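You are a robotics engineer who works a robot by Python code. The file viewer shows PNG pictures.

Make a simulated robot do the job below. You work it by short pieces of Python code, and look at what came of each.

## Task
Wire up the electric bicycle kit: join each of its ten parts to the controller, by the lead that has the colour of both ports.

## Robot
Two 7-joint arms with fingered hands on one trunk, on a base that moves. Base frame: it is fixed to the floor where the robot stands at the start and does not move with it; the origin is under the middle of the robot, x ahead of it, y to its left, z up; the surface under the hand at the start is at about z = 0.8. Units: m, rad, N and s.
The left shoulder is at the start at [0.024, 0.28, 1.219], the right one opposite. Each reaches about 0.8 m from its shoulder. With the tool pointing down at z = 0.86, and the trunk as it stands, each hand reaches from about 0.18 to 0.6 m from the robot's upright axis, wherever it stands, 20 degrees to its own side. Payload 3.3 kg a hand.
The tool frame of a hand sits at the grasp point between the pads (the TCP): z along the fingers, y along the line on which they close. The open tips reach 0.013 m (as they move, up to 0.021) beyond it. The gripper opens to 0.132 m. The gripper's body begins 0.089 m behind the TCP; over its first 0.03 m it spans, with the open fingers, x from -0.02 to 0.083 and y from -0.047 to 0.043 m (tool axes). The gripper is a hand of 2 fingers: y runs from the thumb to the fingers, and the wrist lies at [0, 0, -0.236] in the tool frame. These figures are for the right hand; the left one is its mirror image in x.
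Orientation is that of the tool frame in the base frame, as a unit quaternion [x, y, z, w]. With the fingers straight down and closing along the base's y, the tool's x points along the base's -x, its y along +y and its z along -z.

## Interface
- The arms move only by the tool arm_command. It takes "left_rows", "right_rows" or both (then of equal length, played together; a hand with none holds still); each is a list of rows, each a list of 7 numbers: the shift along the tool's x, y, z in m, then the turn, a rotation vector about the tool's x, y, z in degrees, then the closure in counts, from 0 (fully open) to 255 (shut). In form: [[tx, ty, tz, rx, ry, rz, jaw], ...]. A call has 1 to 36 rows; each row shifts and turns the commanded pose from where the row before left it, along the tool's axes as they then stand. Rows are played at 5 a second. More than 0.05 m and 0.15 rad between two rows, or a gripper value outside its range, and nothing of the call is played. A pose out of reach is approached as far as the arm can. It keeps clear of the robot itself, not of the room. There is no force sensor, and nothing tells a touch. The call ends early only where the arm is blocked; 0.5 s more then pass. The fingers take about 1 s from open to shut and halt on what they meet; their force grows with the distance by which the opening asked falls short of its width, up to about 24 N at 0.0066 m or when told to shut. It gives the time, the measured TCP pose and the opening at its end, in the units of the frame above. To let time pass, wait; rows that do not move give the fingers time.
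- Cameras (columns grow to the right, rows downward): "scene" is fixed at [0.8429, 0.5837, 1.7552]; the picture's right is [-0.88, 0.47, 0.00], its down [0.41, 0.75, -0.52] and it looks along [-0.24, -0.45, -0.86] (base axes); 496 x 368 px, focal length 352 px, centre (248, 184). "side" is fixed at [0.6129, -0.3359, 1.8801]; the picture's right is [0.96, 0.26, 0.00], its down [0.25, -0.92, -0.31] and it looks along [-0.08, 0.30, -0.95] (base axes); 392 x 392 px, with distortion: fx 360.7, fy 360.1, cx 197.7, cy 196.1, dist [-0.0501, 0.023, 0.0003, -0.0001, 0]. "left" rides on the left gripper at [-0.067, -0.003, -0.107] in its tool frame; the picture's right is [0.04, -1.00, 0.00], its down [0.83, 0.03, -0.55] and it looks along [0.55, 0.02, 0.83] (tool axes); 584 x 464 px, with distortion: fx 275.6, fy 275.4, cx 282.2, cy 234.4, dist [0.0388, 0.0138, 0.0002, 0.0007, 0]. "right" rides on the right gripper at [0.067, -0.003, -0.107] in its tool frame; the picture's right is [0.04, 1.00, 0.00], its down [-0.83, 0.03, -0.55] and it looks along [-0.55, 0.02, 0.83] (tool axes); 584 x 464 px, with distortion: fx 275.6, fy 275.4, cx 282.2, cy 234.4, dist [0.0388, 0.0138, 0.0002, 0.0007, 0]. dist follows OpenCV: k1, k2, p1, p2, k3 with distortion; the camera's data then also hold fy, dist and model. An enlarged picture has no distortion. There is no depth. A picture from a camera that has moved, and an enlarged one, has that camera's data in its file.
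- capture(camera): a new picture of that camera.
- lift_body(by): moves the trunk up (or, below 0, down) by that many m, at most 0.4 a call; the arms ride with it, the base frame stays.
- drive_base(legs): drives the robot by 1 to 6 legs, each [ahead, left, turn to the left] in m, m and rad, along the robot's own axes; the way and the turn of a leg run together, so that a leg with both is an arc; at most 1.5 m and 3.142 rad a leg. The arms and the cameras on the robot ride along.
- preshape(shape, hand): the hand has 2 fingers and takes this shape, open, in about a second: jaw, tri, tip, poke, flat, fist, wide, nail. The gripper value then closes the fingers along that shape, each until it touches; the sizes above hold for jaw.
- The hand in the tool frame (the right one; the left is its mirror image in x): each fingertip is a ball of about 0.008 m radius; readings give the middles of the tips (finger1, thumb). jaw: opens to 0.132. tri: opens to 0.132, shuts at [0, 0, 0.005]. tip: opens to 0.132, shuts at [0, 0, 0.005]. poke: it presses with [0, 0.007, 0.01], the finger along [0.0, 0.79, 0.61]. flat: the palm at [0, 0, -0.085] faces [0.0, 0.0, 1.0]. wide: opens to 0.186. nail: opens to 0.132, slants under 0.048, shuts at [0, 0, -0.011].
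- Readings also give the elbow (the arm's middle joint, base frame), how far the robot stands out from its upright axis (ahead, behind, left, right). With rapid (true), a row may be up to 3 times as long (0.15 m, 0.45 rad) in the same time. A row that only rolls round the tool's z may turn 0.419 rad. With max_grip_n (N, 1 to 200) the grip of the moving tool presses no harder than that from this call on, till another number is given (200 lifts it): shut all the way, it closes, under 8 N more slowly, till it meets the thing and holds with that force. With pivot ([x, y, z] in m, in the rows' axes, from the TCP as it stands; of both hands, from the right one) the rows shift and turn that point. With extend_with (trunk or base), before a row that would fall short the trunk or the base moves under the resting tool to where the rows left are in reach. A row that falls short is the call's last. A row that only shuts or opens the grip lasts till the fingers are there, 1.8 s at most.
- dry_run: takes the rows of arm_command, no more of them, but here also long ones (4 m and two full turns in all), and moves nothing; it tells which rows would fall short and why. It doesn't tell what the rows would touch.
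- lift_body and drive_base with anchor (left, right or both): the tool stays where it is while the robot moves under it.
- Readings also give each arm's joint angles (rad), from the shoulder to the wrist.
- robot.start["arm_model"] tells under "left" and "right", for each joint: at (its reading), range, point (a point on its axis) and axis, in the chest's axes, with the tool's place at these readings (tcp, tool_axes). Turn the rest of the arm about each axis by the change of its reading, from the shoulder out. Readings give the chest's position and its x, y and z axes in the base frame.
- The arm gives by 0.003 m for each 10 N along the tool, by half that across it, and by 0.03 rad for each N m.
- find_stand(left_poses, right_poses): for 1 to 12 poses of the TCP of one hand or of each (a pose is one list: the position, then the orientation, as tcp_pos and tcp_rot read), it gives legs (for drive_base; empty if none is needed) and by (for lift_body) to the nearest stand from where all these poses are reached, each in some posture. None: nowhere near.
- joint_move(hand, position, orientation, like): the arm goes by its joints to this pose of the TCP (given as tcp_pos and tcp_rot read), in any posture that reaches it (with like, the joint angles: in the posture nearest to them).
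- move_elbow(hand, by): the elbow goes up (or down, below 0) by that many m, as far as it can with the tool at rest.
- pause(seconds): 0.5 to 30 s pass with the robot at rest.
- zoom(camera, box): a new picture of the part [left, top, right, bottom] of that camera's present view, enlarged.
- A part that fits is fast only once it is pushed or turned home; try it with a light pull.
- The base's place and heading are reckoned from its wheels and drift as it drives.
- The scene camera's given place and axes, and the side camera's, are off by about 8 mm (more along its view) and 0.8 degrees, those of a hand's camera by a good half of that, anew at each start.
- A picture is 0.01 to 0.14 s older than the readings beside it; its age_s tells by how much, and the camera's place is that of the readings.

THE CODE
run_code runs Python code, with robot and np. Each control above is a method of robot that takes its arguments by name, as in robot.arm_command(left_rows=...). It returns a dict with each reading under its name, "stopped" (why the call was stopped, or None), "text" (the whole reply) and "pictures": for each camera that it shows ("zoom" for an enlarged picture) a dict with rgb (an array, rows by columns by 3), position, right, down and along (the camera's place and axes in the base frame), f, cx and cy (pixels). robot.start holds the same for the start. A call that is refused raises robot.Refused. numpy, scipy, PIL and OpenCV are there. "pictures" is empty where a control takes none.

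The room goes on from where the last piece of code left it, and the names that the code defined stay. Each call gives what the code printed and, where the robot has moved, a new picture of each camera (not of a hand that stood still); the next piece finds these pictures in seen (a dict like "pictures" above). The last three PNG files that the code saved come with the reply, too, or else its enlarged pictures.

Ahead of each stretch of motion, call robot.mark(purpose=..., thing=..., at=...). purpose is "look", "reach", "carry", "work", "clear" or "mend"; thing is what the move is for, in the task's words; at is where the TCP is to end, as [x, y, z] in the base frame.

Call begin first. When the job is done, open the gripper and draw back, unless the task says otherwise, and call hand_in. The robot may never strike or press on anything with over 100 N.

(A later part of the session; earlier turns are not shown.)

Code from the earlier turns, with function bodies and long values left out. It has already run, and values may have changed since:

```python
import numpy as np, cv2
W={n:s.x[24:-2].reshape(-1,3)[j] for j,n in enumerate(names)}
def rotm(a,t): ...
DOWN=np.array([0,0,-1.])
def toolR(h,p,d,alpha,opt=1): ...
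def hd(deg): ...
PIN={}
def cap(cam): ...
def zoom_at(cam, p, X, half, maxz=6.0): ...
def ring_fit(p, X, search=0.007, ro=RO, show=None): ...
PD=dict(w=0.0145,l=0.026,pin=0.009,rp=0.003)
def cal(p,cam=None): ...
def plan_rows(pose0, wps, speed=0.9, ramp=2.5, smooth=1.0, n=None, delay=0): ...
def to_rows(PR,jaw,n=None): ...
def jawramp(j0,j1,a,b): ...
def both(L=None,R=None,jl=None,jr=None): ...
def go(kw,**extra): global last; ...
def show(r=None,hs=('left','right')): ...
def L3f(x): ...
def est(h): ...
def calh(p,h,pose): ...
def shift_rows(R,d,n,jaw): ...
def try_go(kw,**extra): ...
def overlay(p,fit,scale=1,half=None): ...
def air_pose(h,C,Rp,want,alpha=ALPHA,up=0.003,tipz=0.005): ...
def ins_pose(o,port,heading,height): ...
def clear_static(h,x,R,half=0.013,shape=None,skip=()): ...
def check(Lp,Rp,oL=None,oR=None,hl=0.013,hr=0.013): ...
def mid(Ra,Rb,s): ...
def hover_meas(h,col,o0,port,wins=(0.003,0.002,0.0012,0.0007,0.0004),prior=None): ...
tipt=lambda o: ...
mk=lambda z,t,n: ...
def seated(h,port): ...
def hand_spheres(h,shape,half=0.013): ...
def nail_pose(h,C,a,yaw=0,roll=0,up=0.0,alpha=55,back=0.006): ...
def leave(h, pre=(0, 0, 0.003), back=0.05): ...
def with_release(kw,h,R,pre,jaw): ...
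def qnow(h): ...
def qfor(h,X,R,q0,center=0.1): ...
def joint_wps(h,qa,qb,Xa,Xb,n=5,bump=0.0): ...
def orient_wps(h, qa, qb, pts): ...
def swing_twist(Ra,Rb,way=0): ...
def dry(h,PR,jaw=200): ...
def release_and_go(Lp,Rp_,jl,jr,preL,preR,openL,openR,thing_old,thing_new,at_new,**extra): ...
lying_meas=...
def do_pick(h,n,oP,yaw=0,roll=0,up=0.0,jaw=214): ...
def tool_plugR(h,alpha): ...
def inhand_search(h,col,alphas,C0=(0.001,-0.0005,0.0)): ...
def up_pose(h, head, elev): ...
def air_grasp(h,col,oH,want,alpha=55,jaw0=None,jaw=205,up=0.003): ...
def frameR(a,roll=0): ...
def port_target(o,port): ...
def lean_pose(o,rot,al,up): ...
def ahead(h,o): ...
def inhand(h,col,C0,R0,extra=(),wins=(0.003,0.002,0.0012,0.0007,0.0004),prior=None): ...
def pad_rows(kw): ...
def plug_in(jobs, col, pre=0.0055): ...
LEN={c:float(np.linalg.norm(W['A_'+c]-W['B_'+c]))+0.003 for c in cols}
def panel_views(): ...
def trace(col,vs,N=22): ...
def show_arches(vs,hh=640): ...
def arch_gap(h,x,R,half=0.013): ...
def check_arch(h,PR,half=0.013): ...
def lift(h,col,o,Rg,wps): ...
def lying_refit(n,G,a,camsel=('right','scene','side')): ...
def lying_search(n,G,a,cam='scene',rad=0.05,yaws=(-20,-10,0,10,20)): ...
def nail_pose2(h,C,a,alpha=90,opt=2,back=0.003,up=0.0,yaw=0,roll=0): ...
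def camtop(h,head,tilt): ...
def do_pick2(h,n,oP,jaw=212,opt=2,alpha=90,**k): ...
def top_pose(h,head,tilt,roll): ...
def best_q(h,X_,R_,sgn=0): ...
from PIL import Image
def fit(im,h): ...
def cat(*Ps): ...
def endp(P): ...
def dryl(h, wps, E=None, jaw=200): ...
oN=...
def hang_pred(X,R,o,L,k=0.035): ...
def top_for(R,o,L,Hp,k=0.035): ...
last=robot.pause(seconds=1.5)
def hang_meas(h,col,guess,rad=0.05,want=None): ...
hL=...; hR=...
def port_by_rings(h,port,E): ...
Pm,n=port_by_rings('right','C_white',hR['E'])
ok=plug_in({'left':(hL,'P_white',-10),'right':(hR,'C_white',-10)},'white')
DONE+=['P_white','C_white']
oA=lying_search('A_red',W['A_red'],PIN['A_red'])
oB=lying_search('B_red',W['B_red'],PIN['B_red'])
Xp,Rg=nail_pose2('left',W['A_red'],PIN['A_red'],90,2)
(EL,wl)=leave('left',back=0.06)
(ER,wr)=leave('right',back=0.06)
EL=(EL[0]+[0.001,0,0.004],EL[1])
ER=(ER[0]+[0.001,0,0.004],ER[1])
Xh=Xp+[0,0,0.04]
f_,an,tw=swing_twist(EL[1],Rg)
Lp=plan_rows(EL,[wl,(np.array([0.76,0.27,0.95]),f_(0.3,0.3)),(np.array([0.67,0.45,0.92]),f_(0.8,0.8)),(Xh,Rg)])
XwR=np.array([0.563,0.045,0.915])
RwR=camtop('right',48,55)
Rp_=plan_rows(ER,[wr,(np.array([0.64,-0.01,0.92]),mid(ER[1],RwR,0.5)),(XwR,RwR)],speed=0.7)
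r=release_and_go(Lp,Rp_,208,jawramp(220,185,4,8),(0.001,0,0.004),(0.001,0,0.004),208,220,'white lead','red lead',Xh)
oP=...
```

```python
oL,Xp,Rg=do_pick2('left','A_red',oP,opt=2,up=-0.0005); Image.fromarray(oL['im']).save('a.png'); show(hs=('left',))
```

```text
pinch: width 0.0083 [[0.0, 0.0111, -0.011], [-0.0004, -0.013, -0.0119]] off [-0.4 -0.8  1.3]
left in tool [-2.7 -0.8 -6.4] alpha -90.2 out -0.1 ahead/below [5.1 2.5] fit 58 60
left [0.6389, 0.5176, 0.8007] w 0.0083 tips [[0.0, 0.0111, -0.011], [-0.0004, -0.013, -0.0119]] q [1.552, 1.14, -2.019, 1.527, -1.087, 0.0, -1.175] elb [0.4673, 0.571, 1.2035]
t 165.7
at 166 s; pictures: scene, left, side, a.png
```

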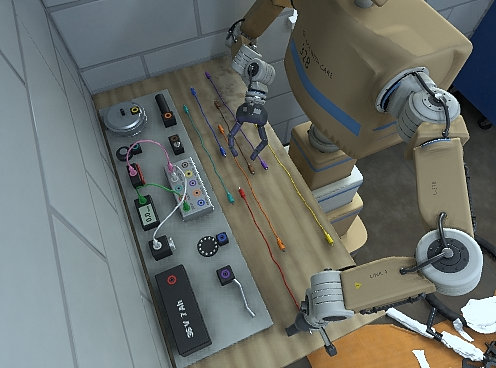

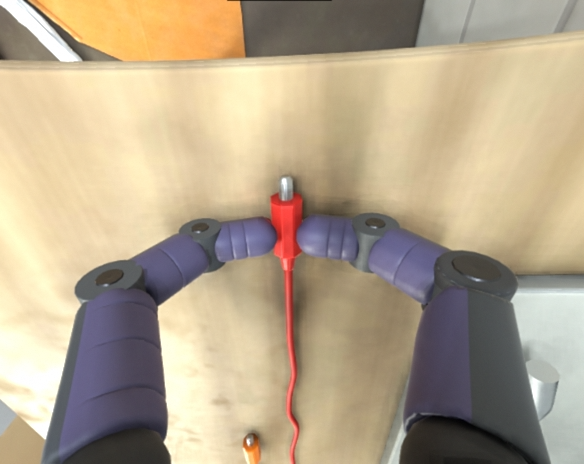

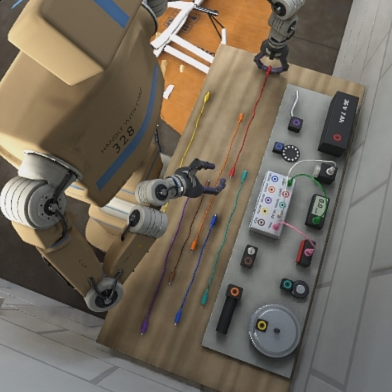

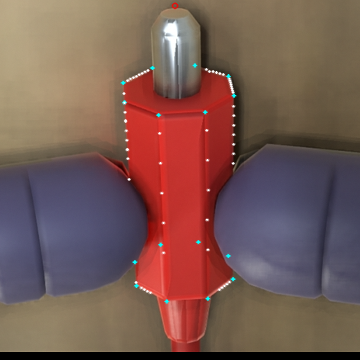

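```python
def lift2(h,col,E,wps,speed=0.8,run=True):
    P=plan_rows((E[0]+[0,0,0.04],E[1]),wps,ramp=2,speed=speed); rows=shift_rows(E[1],[0,0,0.04],5,255)+to_rows(P,255)
    t=robot.dry_run(**{h+'_rows':rows})['text'] if len(rows)<=36 else 'too long'
    if 'every row is in reach' not in t: print('NOT RUN',len(rows),t[:250]); return None
    if not run: return P
    robot.mark(purpose='carry',thing=col+' lead',at=L3f(wps[-1][0]))
    return go({h+'_rows':rows})
Rtop=camtop('left',-20,50); Xtop=np.array([0.648,0.11,1.275])
wps=[(np.array([0.65,0.455,0.98]),camtop('left',62,18)),(np.array([0.665,0.31,1.13]),camtop('left',25,38)),(np.array([0.655,0.15,1.2]),camtop('left',-10,47)),(Xtop,Rtop,0.6)]
r=lift2('left','red',oL['E'],wps)
if r:
    show(hs=('left',)); ps={c:cap(c) for c in ['scene','side']}
    Image.fromarray(np.hstack([fit(ps['scene']['rgb'],700),fit(ps['side']['rgb'],700)])).save('a.png'); Image.fromarray(cap('right')['rgb']).save('b.png')
```

```text
left [0.6443, 0.111, 1.2761] w 0.0065 tips [[0.0002, 0.0103, -0.0108], [-0.0004, -0.013, -0.0119]] q [2.787, 0.354, -1.691, 2.128, -1.197, 0.222, -1.484] elb [0.4125, 0.396, 1.4786]
t 172.0
at 173 s; pictures: scene, left, side, a.png, b.png
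```

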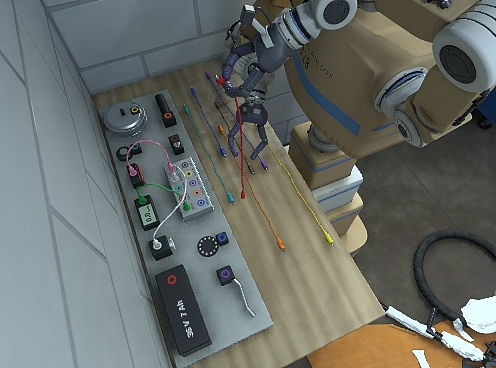

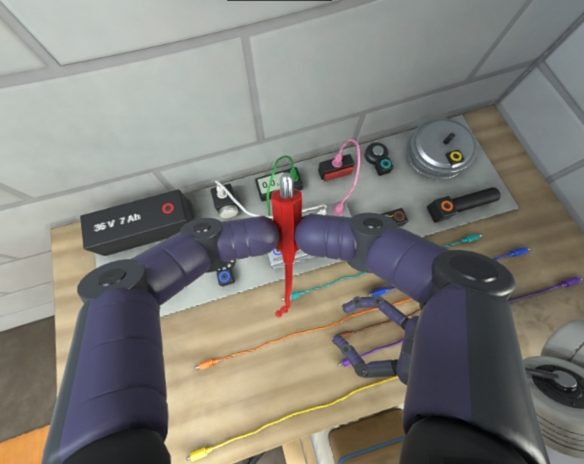

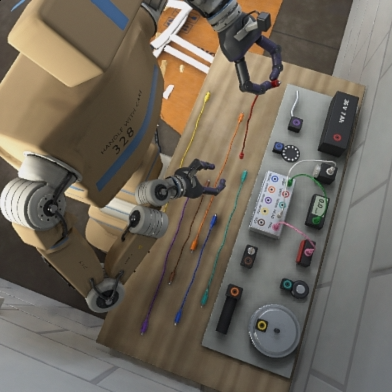

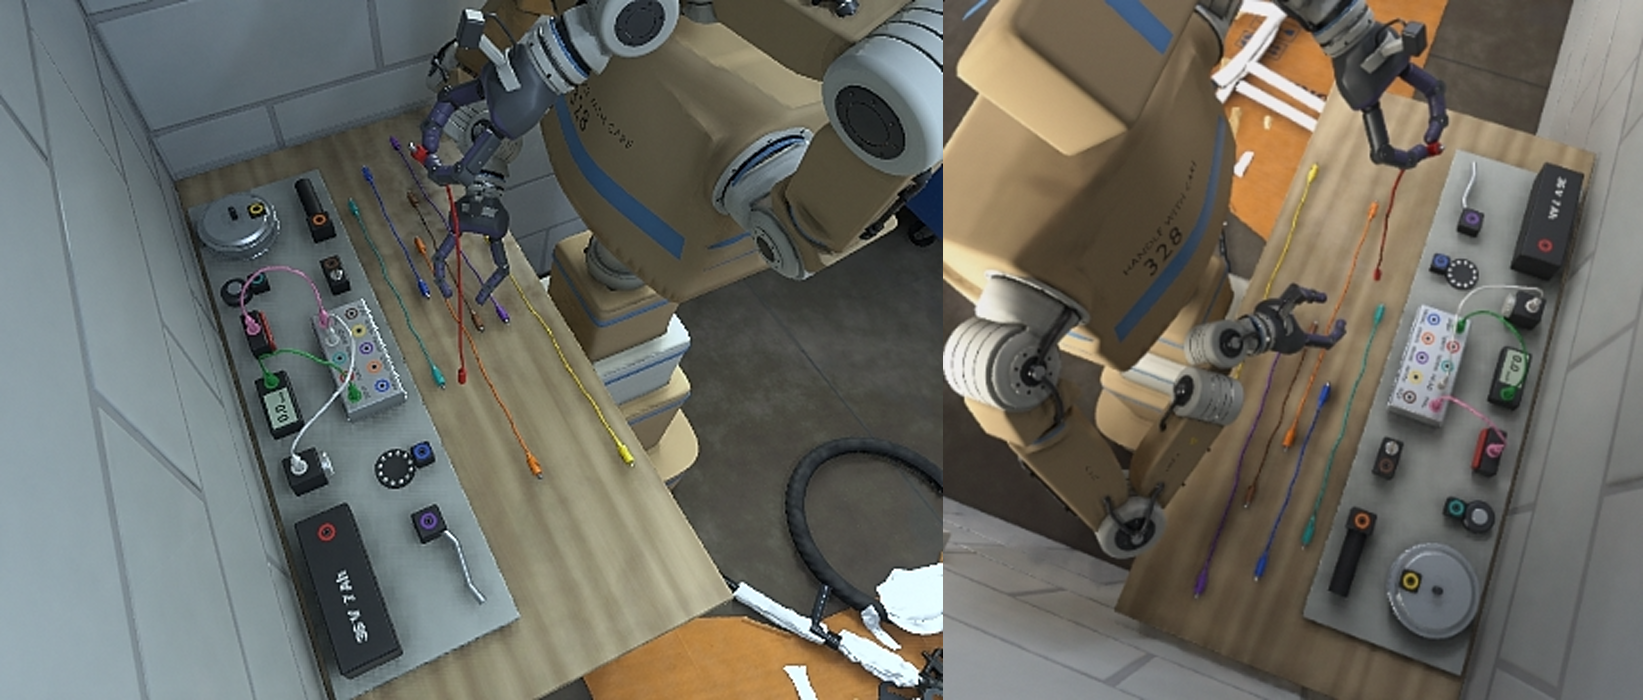

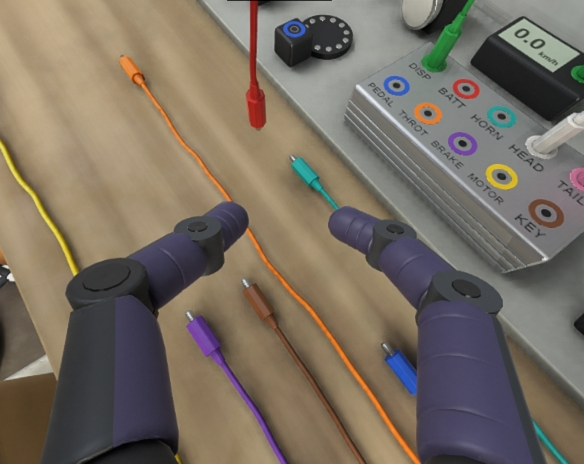

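```python
def still(h,col,guess,tol=0.0012,nmax=6):
    global last
    o=hang_meas(h,col,guess,0.045)
    for i in range(nmax):
        o2=hang_meas(h,col,o['C'],0.02); d=np.linalg.norm(o2['C']-o['C']); o=o2
        if d<tol and o['inl']>0.8*o['n'] and o['n']>60: return o
        last=robot.pause(seconds=1.0)
    return None
oH=still('right','red',np.array([0.61,0.125,0.88]))
if oH:
    for want in (20,45,70):
        Xa,Ra,da=air_pose('right',oH['C'],oH['R'],want,55,0.003,0.005); print(want,round(np.degrees(np.arctan2(da[1],da[0]))),L3f(Xa),dryl('right',[(Xa-0.028*da+[0,0,0.006],Ra),(Xa,Ra)]))
    Image.fromarray(oH['im']).save('a.png')
```

```text
hanging red score 0.88 [0.618 0.132 0.865] vs guess [  7.   7. -15.] tilt [2.1 0.4] flat 25 121 127 sd [ 0.3  0.2  0.4  3.4  4.4 11.9]
hanging red score 0.86 [0.617 0.132 0.865] vs guess [-0. -0.  0.] tilt [2.2 0.5] flat 25 122 127 sd [ 0.3  0.2  0.4  3.3  4.4 11.9]
20 25 [0.6135, 0.1303, 0.8709] ok
45 25 [0.6135, 0.1303, 0.8709] ok
70 70 [0.6158, 0.1282, 0.871] ok
at 175 s; pictures: scene, side, a.png
```

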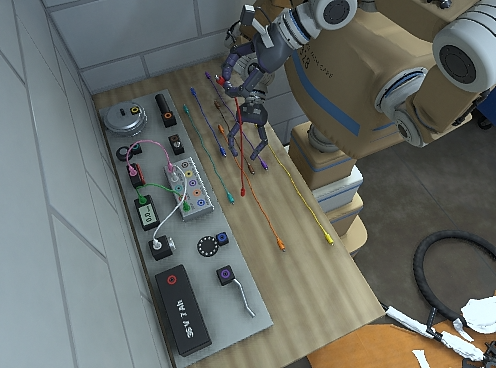

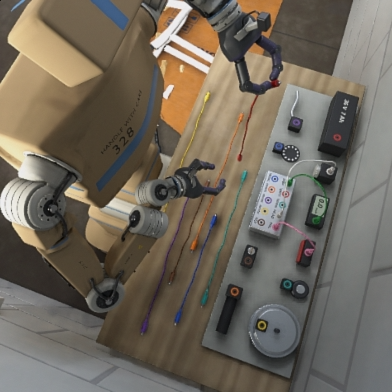

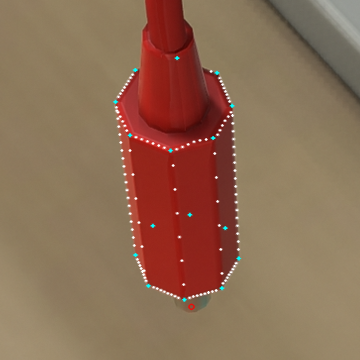

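```python
oJ=dict(Ct=np.array([-0.002,0,0.006]),Rt=tool_plugR('right',55))
Xi,Ri=ins_pose(oJ,W['C_red'],20,0.02)
for hh in (10,15,20,25,30):
    X_,R_=ins_pose(oJ,W['C_red'],hh,-0.01); print(hh,clear_static('right',X_,R_),arch_gap('right',X_,R_),arch_gap('right',X_+[0,0,0.03],R_),best_q('right',X_,R_,1))
for want in (25,70):
  Xa,Ra,da=air_pose('right',oH['C'],oH['R'],want,55,0.003,0.005)
  for head,tilt,roll in((50,78,68),(50,85,70),(55,80,80),(45,90,65)):
    Rt2=top_pose('right',head,tilt,roll); X2,th=top_for(Rt2,oJ,0.42,(0.65,-0.005,0.885))
    up=[(Xa,Ra),(np.array([0.645,0.04,0.95]),mid(Ra,Rt2,0.15)),(X2*[1,1,0]+[-0.01,-0.01,1.08],mid(Ra,Rt2,0.6)),(X2,Rt2)]
    dn=[((X2+Xi)/2+[-0.04,-0.02,0.0],mid(Rt2,Ri,0.5)),(Xi-0.06*hd(20)+[0,0,0.02],Ri),(Xi,Ri)]
    print(want,head,tilt,roll,L3f(X2),dryl('right',up+dn))
Image.fromarray(np.zeros((8,8,3),np.uint8)).save('a.png')
```

```text
10 (np.float64(0.007160021899538134), 'ctrl') (np.float64(0.016906581939419733), 'white') (np.float64(0.0014911039737663025), 'white') (array([ 0.8 ,  0.  , -1.41,  1.41,  0.3 , -1.15,  2.53]), np.float64(0.41), array([ 0.47, -0.22,  1.01]))
15 (np.float64(0.007160021899538134), 'ctrl') (np.float64(0.012517564433104545), 'white') (np.float64(-0.0032403575435460043), 'white') (array([ 0.71,  0.03, -1.27,  1.45,  0.26, -1.06,  2.35]), np.float64(0.43), array([ 0.45, -0.22,  1.  ]))
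20 (np.float64(0.007160021899538134), 'ctrl') (np.float64(0.00854122894103738), 'white') (np.float64(-0.007417816018087474), 'white') (array([ 0.74,  0.09, -1.25,  1.48,  0.07, -1.  ,  2.46]), np.float64(0.49), array([ 0.45, -0.24,  1.  ]))
25 (np.float64(0.0070285582400779825), 'C_white') (np.float64(0.004315831869150263), 'white') (np.float64(-0.009464672159517394), 'white') (array([ 0.73,  0.12, -1.18,  1.5 , -0.07, -0.92,  2.47]), np.float64(0.53), array([ 0.45, -0.25,  1.  ]))
30 (np.float64(0.00331803075018817), 'C_white') (np.float64(0.0008917559024425505), 'white') (np.float64(-0.00994479808579367), 'white') (array([ 0.64,  0.11, -1.  ,  1.49, -0.19, -0.85,  2.32]), np.float64(0.51), array([ 0.44, -0.25,  0.99]))
25 50 78 68 [0.7242, -0.0176, 1.234] ok
25 50 85 70 [0.7233, -0.0146, 1.2382] ok
25 55 80 80 [0.7225, -0.0103, 1.243] ok
25 45 90 65 [0.7228, -0.018, 1.2369] ok
70 50 78 68 [0.7242, -0.0176, 1.234] ok
70 50 85 70 [0.7233, -0.0146, 1.2382] ok
70 55 80 80 [0.7225, -0.0103, 1.243] ok
70 45 90 65 [0.7228, -0.018, 1.2369] ok
at 175 s; pictures: scene, side, a.png
```

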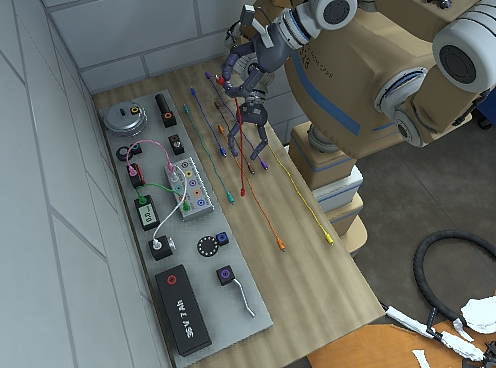

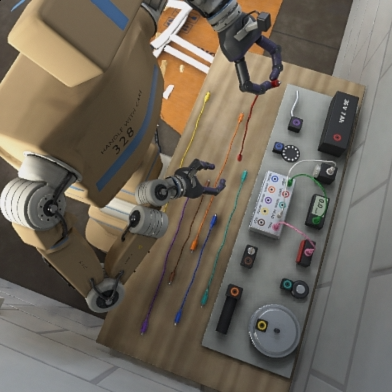

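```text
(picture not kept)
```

```python
oR=air_grasp('right','red',oH,70,55)
if oR: Image.fromarray(oR['im']).save('a.png'); print(oR['closed']); show()
```

```text
right in tool [-3.6 -0.3  2. ] alpha 54.9 out 0.3 ahead/below [-4.6  1.6] fit 116 116
heading 70 nudge [-1.2 -0.3 -4.8]
width 0.009 [[0.0002, 0.0136, 0.0037], [-0.0001, -0.0101, 0.0049]]
right in tool [-3.4  1.6  5.3] alpha 54.2 out -1.1 ahead/below [-1.2  3.4] fit 95 97
True
left [0.6446, 0.1113, 1.2758] w 0.0065 tips [[0.0002, 0.0103, -0.0108], [-0.0004, -0.013, -0.0119]] q [2.787, 0.354, -1.691, 2.129, -1.197, 0.22, -1.482] elb [0.4125, 0.396, 1.4786]
right [0.6137, 0.1263, 0.8714] w 0.009 tips [[0.0002, 0.0136, 0.0037], [-0.0001, -0.0101, 0.0049]] q [0.656, 0.244, -1.077, 1.735, -0.703, -0.506, 2.379] elb [0.4262, -0.2885, 0.9953]
t 179.2
at 179 s; pictures: scene, right, side, a.png
```

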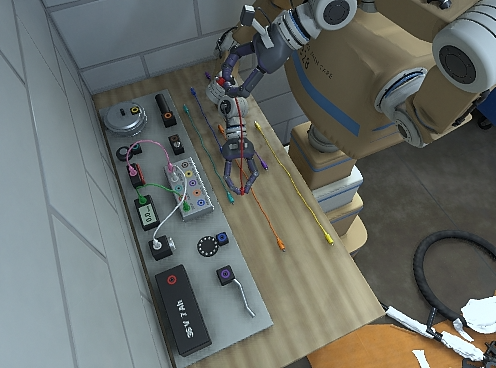

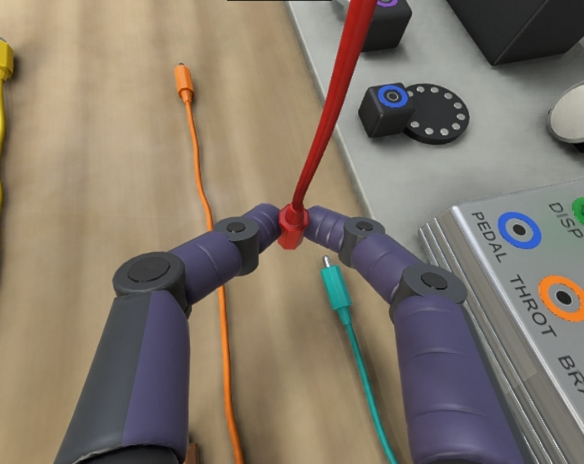

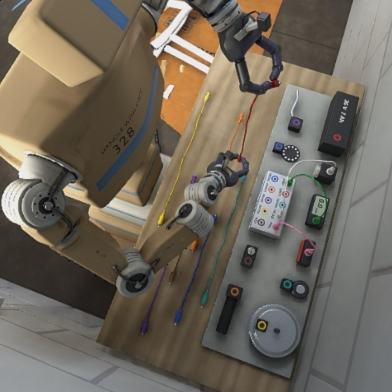

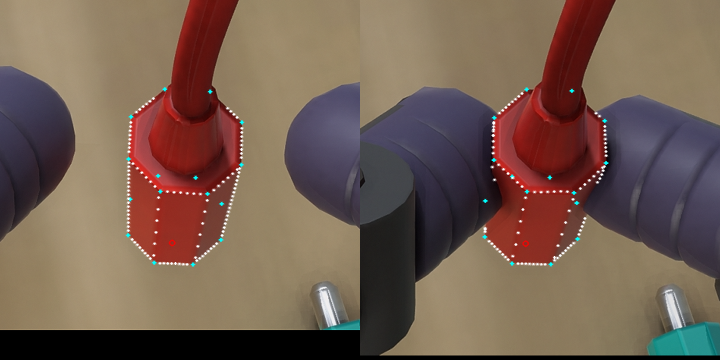

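```python
def swap_L(col,oR,Hp,top=(50,78,68),rel=(0.66,0.10,0.985),whd=-43,after=None,run=True):
    EL=est('left'); ER=est('right'); Hp=np.array(Hp); Rt2=top_pose('right',*top); X2,th=top_for(Rt2,oR,LEN[col],Hp)
    Rp_=plan_rows(ER,[(np.array([0.645,0.03,0.95]),mid(ER[1],Rt2,0.15)),(X2*[1,1,0]+[-0.01,-0.01,1.09],mid(ER[1],Rt2,0.6)),(X2,Rt2)],speed=0.8)
    w=[(np.array([0.67,0.14,1.15]),camtop('left',-15,35)),(np.array([0.665,0.135,1.04]),camtop('left',-15,30)),(np.array(rel),camtop('left',-15,30))]
    Lp=plan_rows(EL,w,speed=0.7,n=len(Rp_[0])-1)
    R0=camtop('left',whd,55); Xw=Hp+[0,0,0.003]+0.0115*R0[:,2]-0.065*hd(whd)+[0,0,0.022]
    def second(E): return plan_rows(E,[((w[-1][0]+Xw)/2+[-0.008,0.008,0],mid(w[-1][1],R0,0.5)),(Xw,R0)],speed=0.7)
    L2=second(endp(Lp)); n=len(Lp[0])-1
    t=robot.dry_run(**both(cat(Lp,L2),Rp_,255,255))['text']; print(L3f(X2),L3f(Xw),t[:150]); check(Lp,Rp_)
    if after: print('after',dryl('right',[(p_,R_) for p_,R_ in zip(Rp_[0][2::3],Rp_[1][2::3])]+[(X2,Rt2)]+after(X2,Rt2)))
    if 'every row is in reach' not in t or not run: return None
    robot.mark(purpose='carry',thing=col+' lead',at=L3f(X2)); go(both(Lp,Rp_,255,255)); show()
    robot.mark(purpose='reach',thing=col+' lead',at=L3f(Xw))
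    return try_go({'left_rows':[[0]*6+[185.0]]+to_rows(second(est('left')),185)})
Hp=np.array([0.65,-0.005,0.885])
r=swap_L('red',oR,Hp)
if r:
    show(hs=('left',)); Image.fromarray(cap('left')['rgb']).save('a.png')
```

```text
[0.7234, -0.0148, 1.2334] [0.6094, 0.0329, 0.9034] every row is in reach
left fingertips at the last pose, as now bent (base frame): [[0.611, 0.046, 0.91], [0.595, 0.03, 0.91]]
right fingertips at the 
rows 14 hands gap 110 7 L (143, 'ctrl', 14) R (61, 'table', 0) span 
left [0.6616, 0.1011, 0.9862] w 0.0057 tips [[0.0002, 0.0103, -0.0108], [-0.0002, -0.0139, -0.0108]] q [2.15, 0.054, -2.014, 2.126, -1.093, -0.232, -1.29] elb [0.5518, 0.2987, 1.3653]
right [0.7219, -0.0148, 1.2326] w 0.0094 tips [[-0.0006, 0.0117, 0.0048], [-0.0001, -0.0101, 0.0049]] q [1.318, 0.59, -0.737, 2.082, -0.967, -0.367, 2.147] elb [0.4855, -0.3951, 1.1695]
t 183.2
left [0.6086, 0.0313, 0.903] w 0.0362 tips [[-0.0006, 0.0257, -0.0115], [0.001, -0.0273, -0.0114]] q [1.826, -0.072, -2.525, 2.258, -0.086, -1.248, -2.196] elb [0.5857, 0.2694, 1.2613]
t 187.6
at 188 s; pictures: scene, right, left, side, a.png
```

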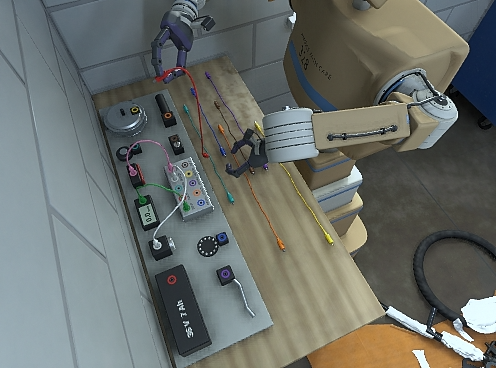

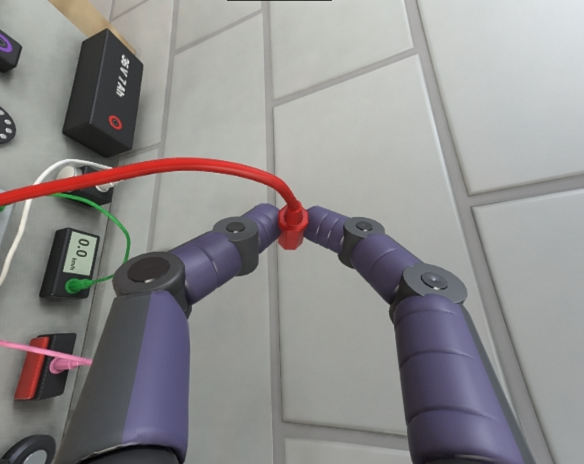

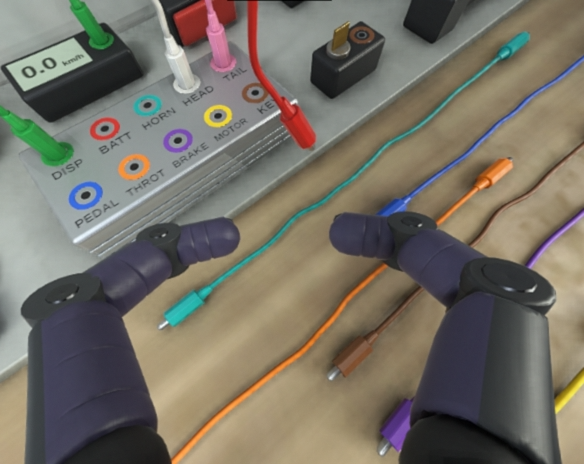

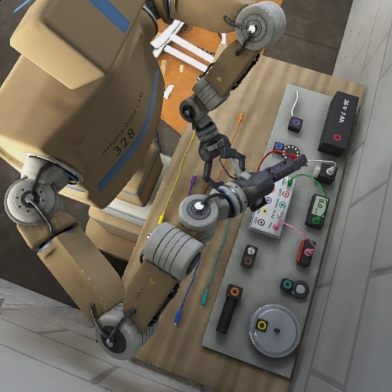

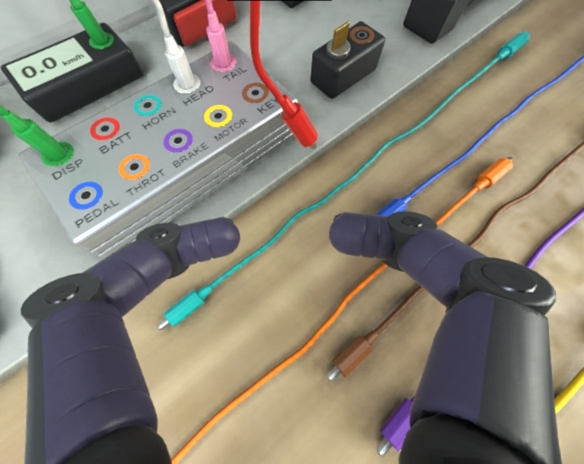

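```python
oH=still('left','red',np.array([0.655,-0.01,0.885]))
def grip_opts(h,oH,wants,tail=None):
    tipz=0.005 if last[h+'_shape']=='jaw' else -0.0115; seen_=[]
    for want in wants:
        Xa,Ra,da=air_pose(h,oH['C'],oH['R'],want,55,0.003,tipz); hh=round(np.degrees(np.arctan2(da[1],da[0])))
        if hh in seen_: continue
        seen_.append(hh); cs=clear_static(h,Xa,Ra,0.02)
        print(want,hh,L3f(Xa),np.round(Ra[:,2],2),dryl(h,[(Xa-0.028*da+[0,0,0.006],Ra),(Xa,Ra)]+(tail(Xa,Ra) if tail else [])),round(cs[0]*1000),cs[1])
if oH:
    XiL,RiL=ins_pose(oN,W['P_red'],-5,0.02)
    grip_opts('left',oH,(-15,-40,-65),lambda X,R:[(np.array([0.68,0.08,0.95]),mid(R,RiL,0.3)),(np.array([0.76,0.25,0.98]),mid(R,RiL,0.8)),(XiL,RiL)])
    Image.fromarray(oH['im']).save('a.png')
```

```text
hanging red score 0.79 [ 0.656 -0.007  0.878] vs guess [ 1.  3. -7.] tilt [-19.4 -14. ] flat 39 120 125 sd [ 0.3  0.1  0.4  5.2  4.3 11. ]
hanging red score 0.76 [ 0.656 -0.007  0.877] vs guess [ 1. -0. -1.] tilt [-21.2 -13.3] flat 43 115 125 sd [ 0.2  0.   0.5  4.   6.2 11.3]
-15 -8 [0.6639, -0.0091, 0.8707] [ 0.55 -0.24 -0.8 ] ok 38 ctrl
-40 -50 [0.6611, -0.0151, 0.8734] [ 0.31 -0.76 -0.57] ok 14 ctrl
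at 191 s; pictures: scene, side, a.png
```

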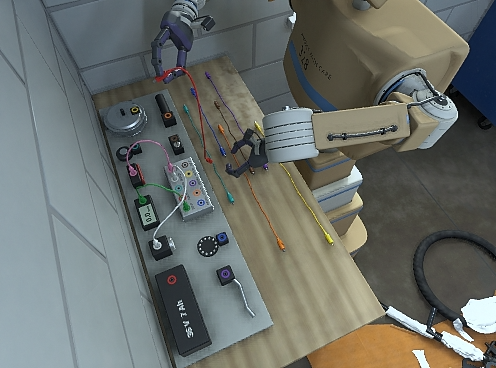

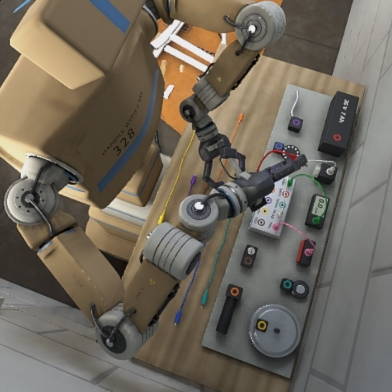

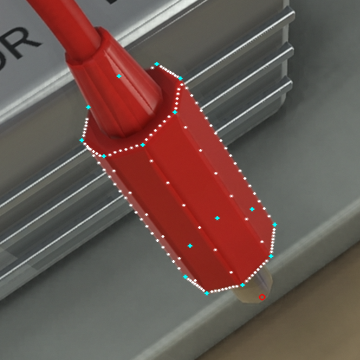

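```python
def minrot(a,b):
    ax=np.cross(a,b); s=np.linalg.norm(ax); return rotm(ax/s,np.arctan2(s,a@b)) if s>1e-9 else np.eye(3)
def twist_final(Rtop,otop,Rlow,alow,ptop,plow,phi_top,phi_low):
    at=Rtop@otop['Rt'][:,2]; e=Rtop[:,2]-(Rtop[:,2]@at)*at; e/=np.linalg.norm(e); e=minrot(-at,DOWN)@e
    f=Rlow[:,2]-(Rlow[:,2]@alow)*alow; f=minrot(alow,DOWN)@f
    dl=np.degrees(np.arctan2(f[1],f[0])-np.arctan2(e[1],e[0])); v=W[plow]-W[ptop]; be=np.degrees(np.arctan2(v[1],v[0]))
    return round((phi_low-(2*be+180-phi_top+dl)+180)%360-180),round(dl),round(be)
Rw=top_pose('right',50,78,68); aw=np.array([-0.335,-0.05,-0.94]); 
print('white',twist_final(Rw,oJ,toolR('left',aw,np.array([0.76,-0.6,-0.25]),55),aw,'C_white','P_white',-10,-10))
ER=est('right')
for want in(-15,-40):
    Xa,Ra,da=air_pose('left',oH['C'],oH['R'],want,55,0.003,-0.0115)
    print(want,twist_final(ER[1],oR,Ra,oH['R'][:,2],'C_red','P_red',10,-5))
for hh in (15,5,-5,-15,-25,-35):
    X_,R_=ins_pose(oN,W['P_red'],hh,-0.01); print(hh,clear_static('left',X_,R_),arch_gap('left',X_,R_),best_q('left',X_,R_,-1))
Image.fromarray(np.zeros((8,8,3),np.uint8)).save('a.png')
```

```text
white (172, -122, 55)
-15 (155, -92, 61)
-40 (-160, -137, 61)
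15 (np.float64(0.007619016766632798), 'batt') (np.float64(0.0392164861222577), 'white') (array([ 1.35,  0.43, -1.74,  1.32, -0.72, -1.01, -2.24]), np.float64(0.75), array([0.58, 0.4 , 1.15]))
5 (np.float64(0.007619016766632798), 'batt') (np.float64(0.045392575163564486), 'white') (array([ 1.47,  0.51, -1.99,  1.43, -0.49, -0.85, -2.32]), np.float64(0.57), array([0.58, 0.43, 1.17]))
-5 (np.float64(0.007619016766632798), 'batt') (np.float64(0.05389907968821382), 'white') (array([ 1.48,  0.61, -2.05,  1.47, -0.26, -0.71, -2.57]), np.float64(0.43), array([0.57, 0.46, 1.18]))
-15 (np.float64(0.007619016766632798), 'batt') (np.float64(0.06358211541726477), 'white') (array([ 1.55,  0.64, -2.22,  1.46, -0.07, -0.51, -2.68]), np.float64(0.32), array([0.56, 0.47, 1.19]))
-25 (np.float64(0.007619016766632798), 'batt') (np.float64(0.07188376551090135), 'white') (array([ 1.6 ,  0.65, -2.35,  1.4 ,  0.08, -0.28, -2.77]), np.float64(0.21), array([0.56, 0.47, 1.2 ]))
-35 (np.float64(0.007619016766632798), 'batt') (np.float64(0.07703695924119895), 'white') (array([ 1.56, -0.16,  2.19,  1.13,  0.98, -0.73, -1.57]), np.float64(0.24), array([0.59, 0.28, 1.19]))
at 191 s; pictures: a.png
```

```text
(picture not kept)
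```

```python
oL=air_grasp('left','red',oH,-15,55)
if oL: Image.fromarray(oL['im']).save('a.png'); print(oL['closed']); show()
```

```text
left in tool [ 2.3  5.  -8.5] alpha 55.0 out 0.8 ahead/below [1.  3.4] fit 111 117
heading -8 nudge [-0.1  5.   1.2]
width 0.007 [[0.0, 0.0105, -0.0118], [-0.0002, -0.0127, -0.0132]]
left in tool [  2.1  -0.7 -11.6] alpha 55.5 out -0.1 ahead/below [-0.5  2.3] fit 82 94
True
left [0.6639, -0.0042, 0.8707] w 0.007 tips [[0.0, 0.0105, -0.0118], [-0.0002, -0.0127, -0.0132]] q [1.566, -0.155, -1.932, 1.689, -1.183, -0.71, -1.178] elb [0.5755, 0.2342, 1.2031]
right [0.7216, -0.0151, 1.2328] w 0.0094 tips [[-0.0006, 0.0117, 0.0048], [-0.0001, -0.0101, 0.0049]] q [1.319, 0.59, -0.737, 2.084, -0.969, -0.367, 2.15] elb [0.4849, -0.3969, 1.1733]
t 196.7
at 197 s; pictures: scene, left, side, a.png
```

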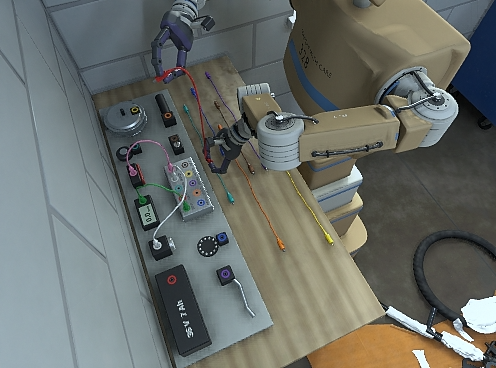

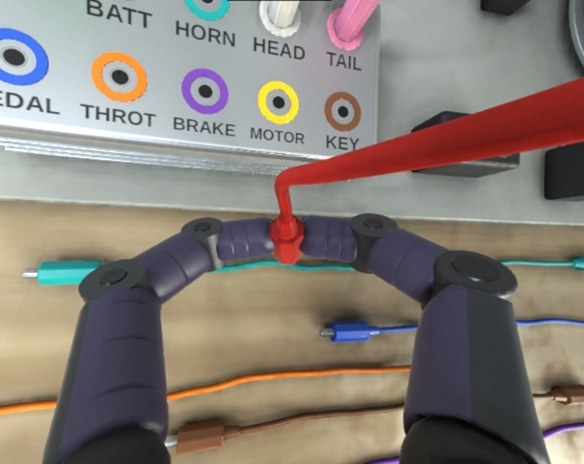

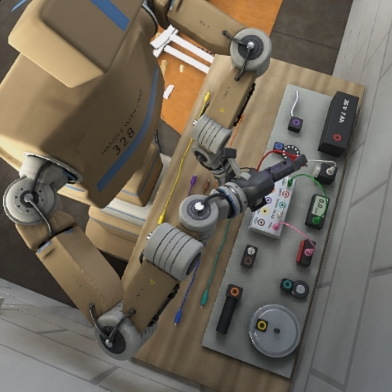

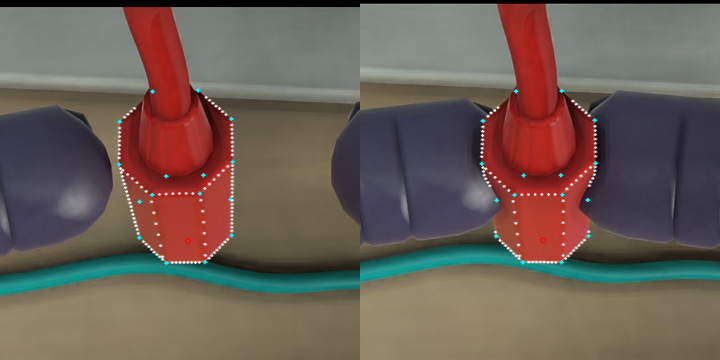

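```python
def carry(col,oL,oR,pL,pR,hL_,hR_,wl,wr,run=True,dl=3,speed=0.85):
    EL=est('left'); ER=est('right')
    XiL,RiL=ins_pose(oL,W[pL],hL_,0.02); XiR,RiR=ins_pose(oR,W[pR],hR_,0.02)
    a=wl(EL,XiL,RiL)+[(XiL,RiL,0.5)]; b=wr(ER,XiR,RiR)+[(XiR,RiR,0.5)]
    Lp=plan_rows(EL,a,speed=speed); Rp_=plan_rows(ER,b,speed=speed); n=max(len(Lp[0])+dl,len(Rp_[0]))-1
    Lp=plan_rows(EL,a,speed=speed,n=n-max(dl,0)); Rp_=plan_rows(ER,b,speed=speed,n=n+min(dl,0))
    check(Lp,Rp_,oL,oR); check_arch('left',Lp); check_arch('right',Rp_); kw=both(Lp,Rp_,255,255)
    t=robot.dry_run(**kw)['text']; print(t[:200].split('fingertips')[0])
    if not run or 'every row is in reach' not in t: return None
    robot.mark(purpose='carry',thing=col+' lead',at=L3f(XiL)); go(kw); show()
    a=hover_meas('left',col,oL,pL); b=hover_meas('right',col,oR,pR)
    Image.fromarray(np.hstack([a['im'],b['im']])).save('a.png'); return a,b
wl=lambda E,X,R:[(np.array([0.665,0.07,0.94]),mid(E[1],R,0.3)),(np.array([0.73,0.23,0.97]),mid(E[1],R,0.8)),(X+[-0.03,0.005,0.03],R)]
wr=lambda E,X,R:[((E[0]+X)/2+[-0.05,-0.03,0.0],mid(E[1],R,0.5)),(X-0.085*hd(10)+[0,0,0.02],R),(X-0.04*hd(10)+[0,0,0.0],R,0.7)]
carry('red',oL,oR,'P_red','C_red',-5,10,wl,wr,run=False)
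Image.fromarray(np.zeros((8,8,3),np.uint8)).save('a.png')
```

```text
rows 19 hands gap 109 4 L (36, 'batt', 16) R (12, 'C_green', 19) span [0.35 0.31 0.23 0.21 0.23 0.25 0.29 0.3  0.27 0.25]
left arch gap 54 white 16 end 54
right arch gap 0 white 19 end 0
every row is in reach
left
at 197 s; pictures: scene, side, a.png
```

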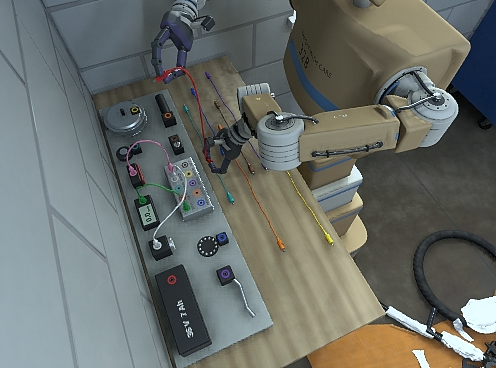

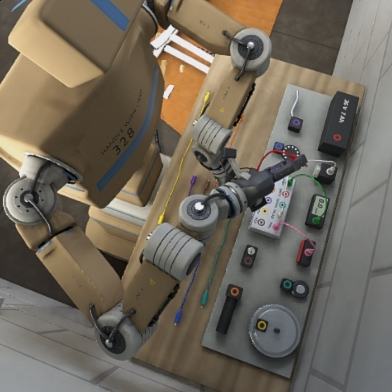

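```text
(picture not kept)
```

```python
hh=carry('red',oL,oR,'P_red','C_red',-5,10,wl,wr)
```

```text
rows 19 hands gap 109 4 L (36, 'batt', 16) R (12, 'C_green', 19) span [0.35 0.31 0.23 0.21 0.23 0.25 0.29 0.3  0.27 0.25]
left arch gap 54 white 16 end 54
right arch gap 0 white 19 end 0
every row is in reach
left 
left [0.9036, 0.2732, 0.915] w 0.0067 tips [[-0.0006, 0.0085, -0.0124], [-0.0002, -0.0127, -0.0132]] q [1.651, 0.583, -2.217, 1.541, -0.3, -0.693, -2.41] elb [0.5677, 0.4467, 1.218]
right [0.774, 0.0579, 0.9003] w 0.0094 tips [[-0.0006, 0.0117, 0.0048], [-0.0001, -0.0101, 0.0049]] q [0.812, -0.002, -1.326, 1.484, 0.251, -1.232, 2.447] elb [0.4627, -0.2205, 1.0208]
t 201.7
P_red ring n 171 rms 0.022 s 1.0083 vs map [-0.32  0.02  1.23]
left in tool [  2.11  -0.99 -11.83] alpha 55.5 out -0.5 fit 77 84 sd [ 0.11  0.04  0.3   2.98  3.19 11.41] tilt [-0.1 -0.3] tip-port [ 0.26  0.19 18.19]
C_red ring n 168 rms 0.022 s 1.0051 vs map [ 0.9  -0.56  0.83]
right in tool [-2.68  1.03  5.06] alpha 53.0 out 0.1 fit 88 92 sd [ 0.12  0.08  0.34  2.83  3.21 11.13] tilt [ 1.5 -1.4] tip-port [ 0.43 -0.5  20.61]
at 203 s; pictures: scene, right, left, side, a.png
```

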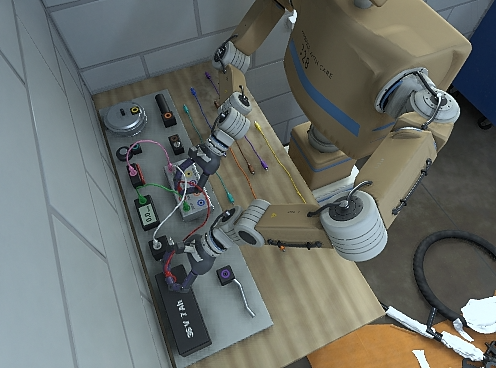

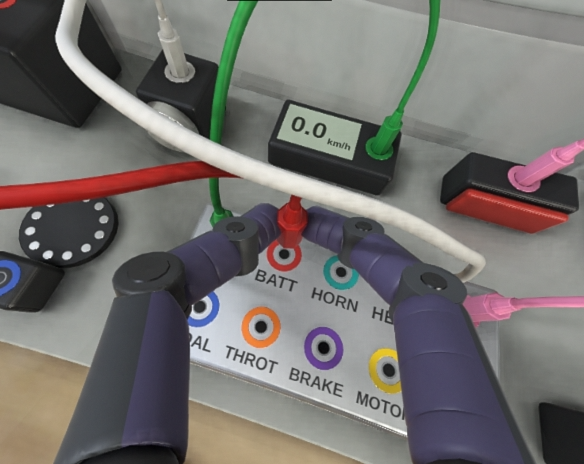

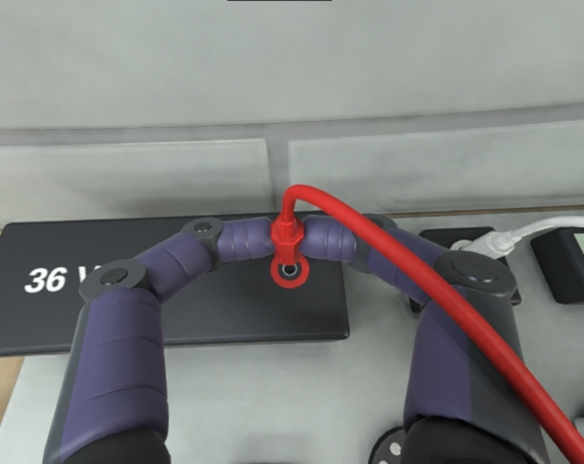

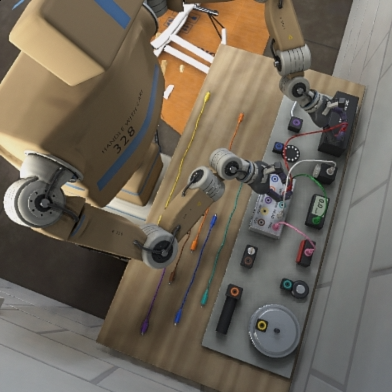

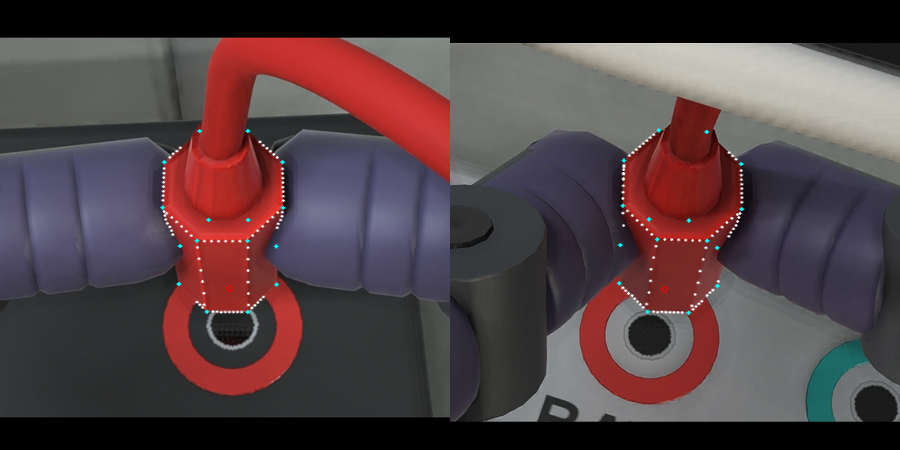

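```python
hL,hR=hh
ok=plug_in({'left':(hL,'P_red',-5),'right':(hR,'C_red',10)},'red'); print(ok); show()
```

```text
left in tool [  1.9  -0.9 -12. ] alpha 54.3 out -0.4 ahead/below [-0.3  1.6] fit 85 92
  entered? P_red off [0.1 0.2 0.8] slip 0.3 tilt [ 1.4 -0.4]
right in tool [-2.5  0.6  5.1] alpha 51.8 out -0.4 ahead/below [-1.1  1.9] fit 88 93
  entered? C_red off [-0.7 -0.3  1.5] slip 0.1 tilt [1.2 1. ]
  moved left [ 1.7  2.3 -8. ]
P_red gap mm 4.6 fit 47 59 rings 0 tilt [-0.5 -0.3]
  moved right [-0.4 -0.1 -8.9]
C_red gap mm -0.08 fit 82 86 rings 3 tilt [ 3.4 -0.4]
True
left [0.9045, 0.2757, 0.8861] w 0.0075 tips [[0.0007, 0.0102, -0.0126], [0.0001, -0.0125, -0.0128]] q [1.574, 0.546, -2.25, 1.463, -0.199, -0.693, -2.442] elb [0.5766, 0.4403, 1.2009]
right [0.7726, 0.0574, 0.8698] w 0.0091 tips [[0.0001, 0.0114, 0.0039], [-0.0001, -0.0101, 0.0049]] q [0.768, -0.021, -1.347, 1.388, 0.298, -1.147, 2.466] elb [0.4541, -0.2112, 1.0133]
t 205.8
at 206 s; pictures: scene, right, left, side, a.png
```

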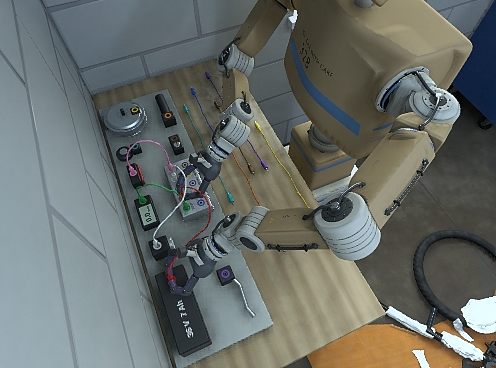

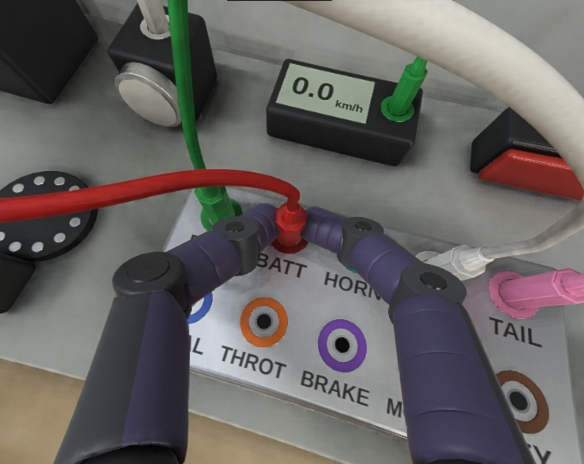

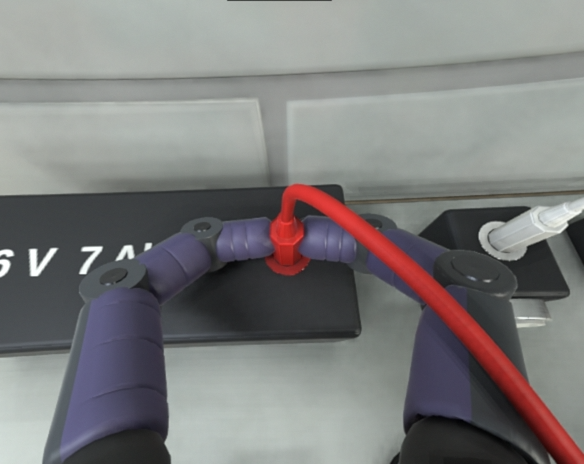

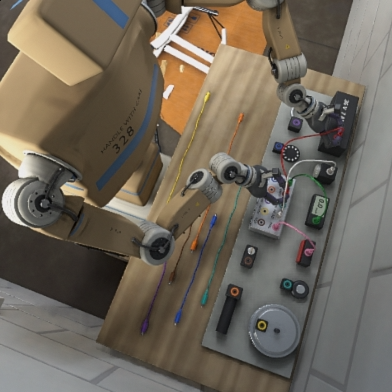

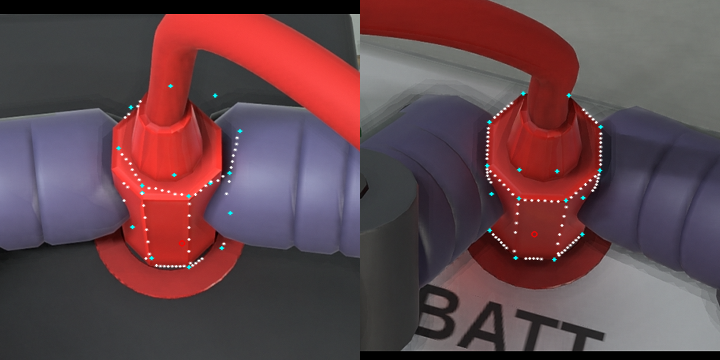

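```python
def seated2(h,col,o,port):
    o2=inhand(h,col,o['Ct'],o['Rt'],wins=(0.0015,0.001,0.0007,0.0004)); E=o2['E']; p=calh(cap(h),h,E)
    base=o2['C']+o2['R'][:,2]*PD['l']/2
    z=calh(zoom_at(h,p,base,0.02),h,E); q=ring_fit(z,base,0.003); cp=np.array(p['position'])
    if q:
        Pm=cp+(q['X']-cp)/q['s']; print(port,'ring n',q['n'],'s',round(q['s'],3),'base-ring',np.round((base-Pm)*1000,2),'base-X',np.round((base-q['X'])*1000,2),'ring-map',np.round((Pm-W[port])*1000,1),'tilt',np.round(np.degrees(o2['R'][:2,2]),1))
    else: print('no ring; base-map',np.round((base-W[port])*1000,1))
    return overlay(o2['z'],o2,2.0)
im=seated2('left','red',hL,'P_red')
z1=cal(zoom_at('side',cal(cap('side'),'side'),W['P_red']+[0,0,0.01],0.035),'side'); z2=cal(zoom_at('scene',cal(cap('scene'),'scene'),W['P_red']+[0,0,0.01],0.035),'scene')
Image.fromarray(np.hstack([fit(im,520),fit(z1['rgb'],520),fit(z2['rgb'],520)])).save('a.png')
```

```text
left in tool [  1.3  -0.7 -12.9] alpha 55.5 out -0.0 ahead/below [-0.7  0.6] fit 87 95
P_red ring n 43 s 0.947 base-ring [-2.2   0.12  6.64] base-X [ 0.09 -0.05  0.  ] ring-map [ 2.9  2.3 -5.3] tilt [0.4 0. ]
at 206 s; pictures: a.png
```

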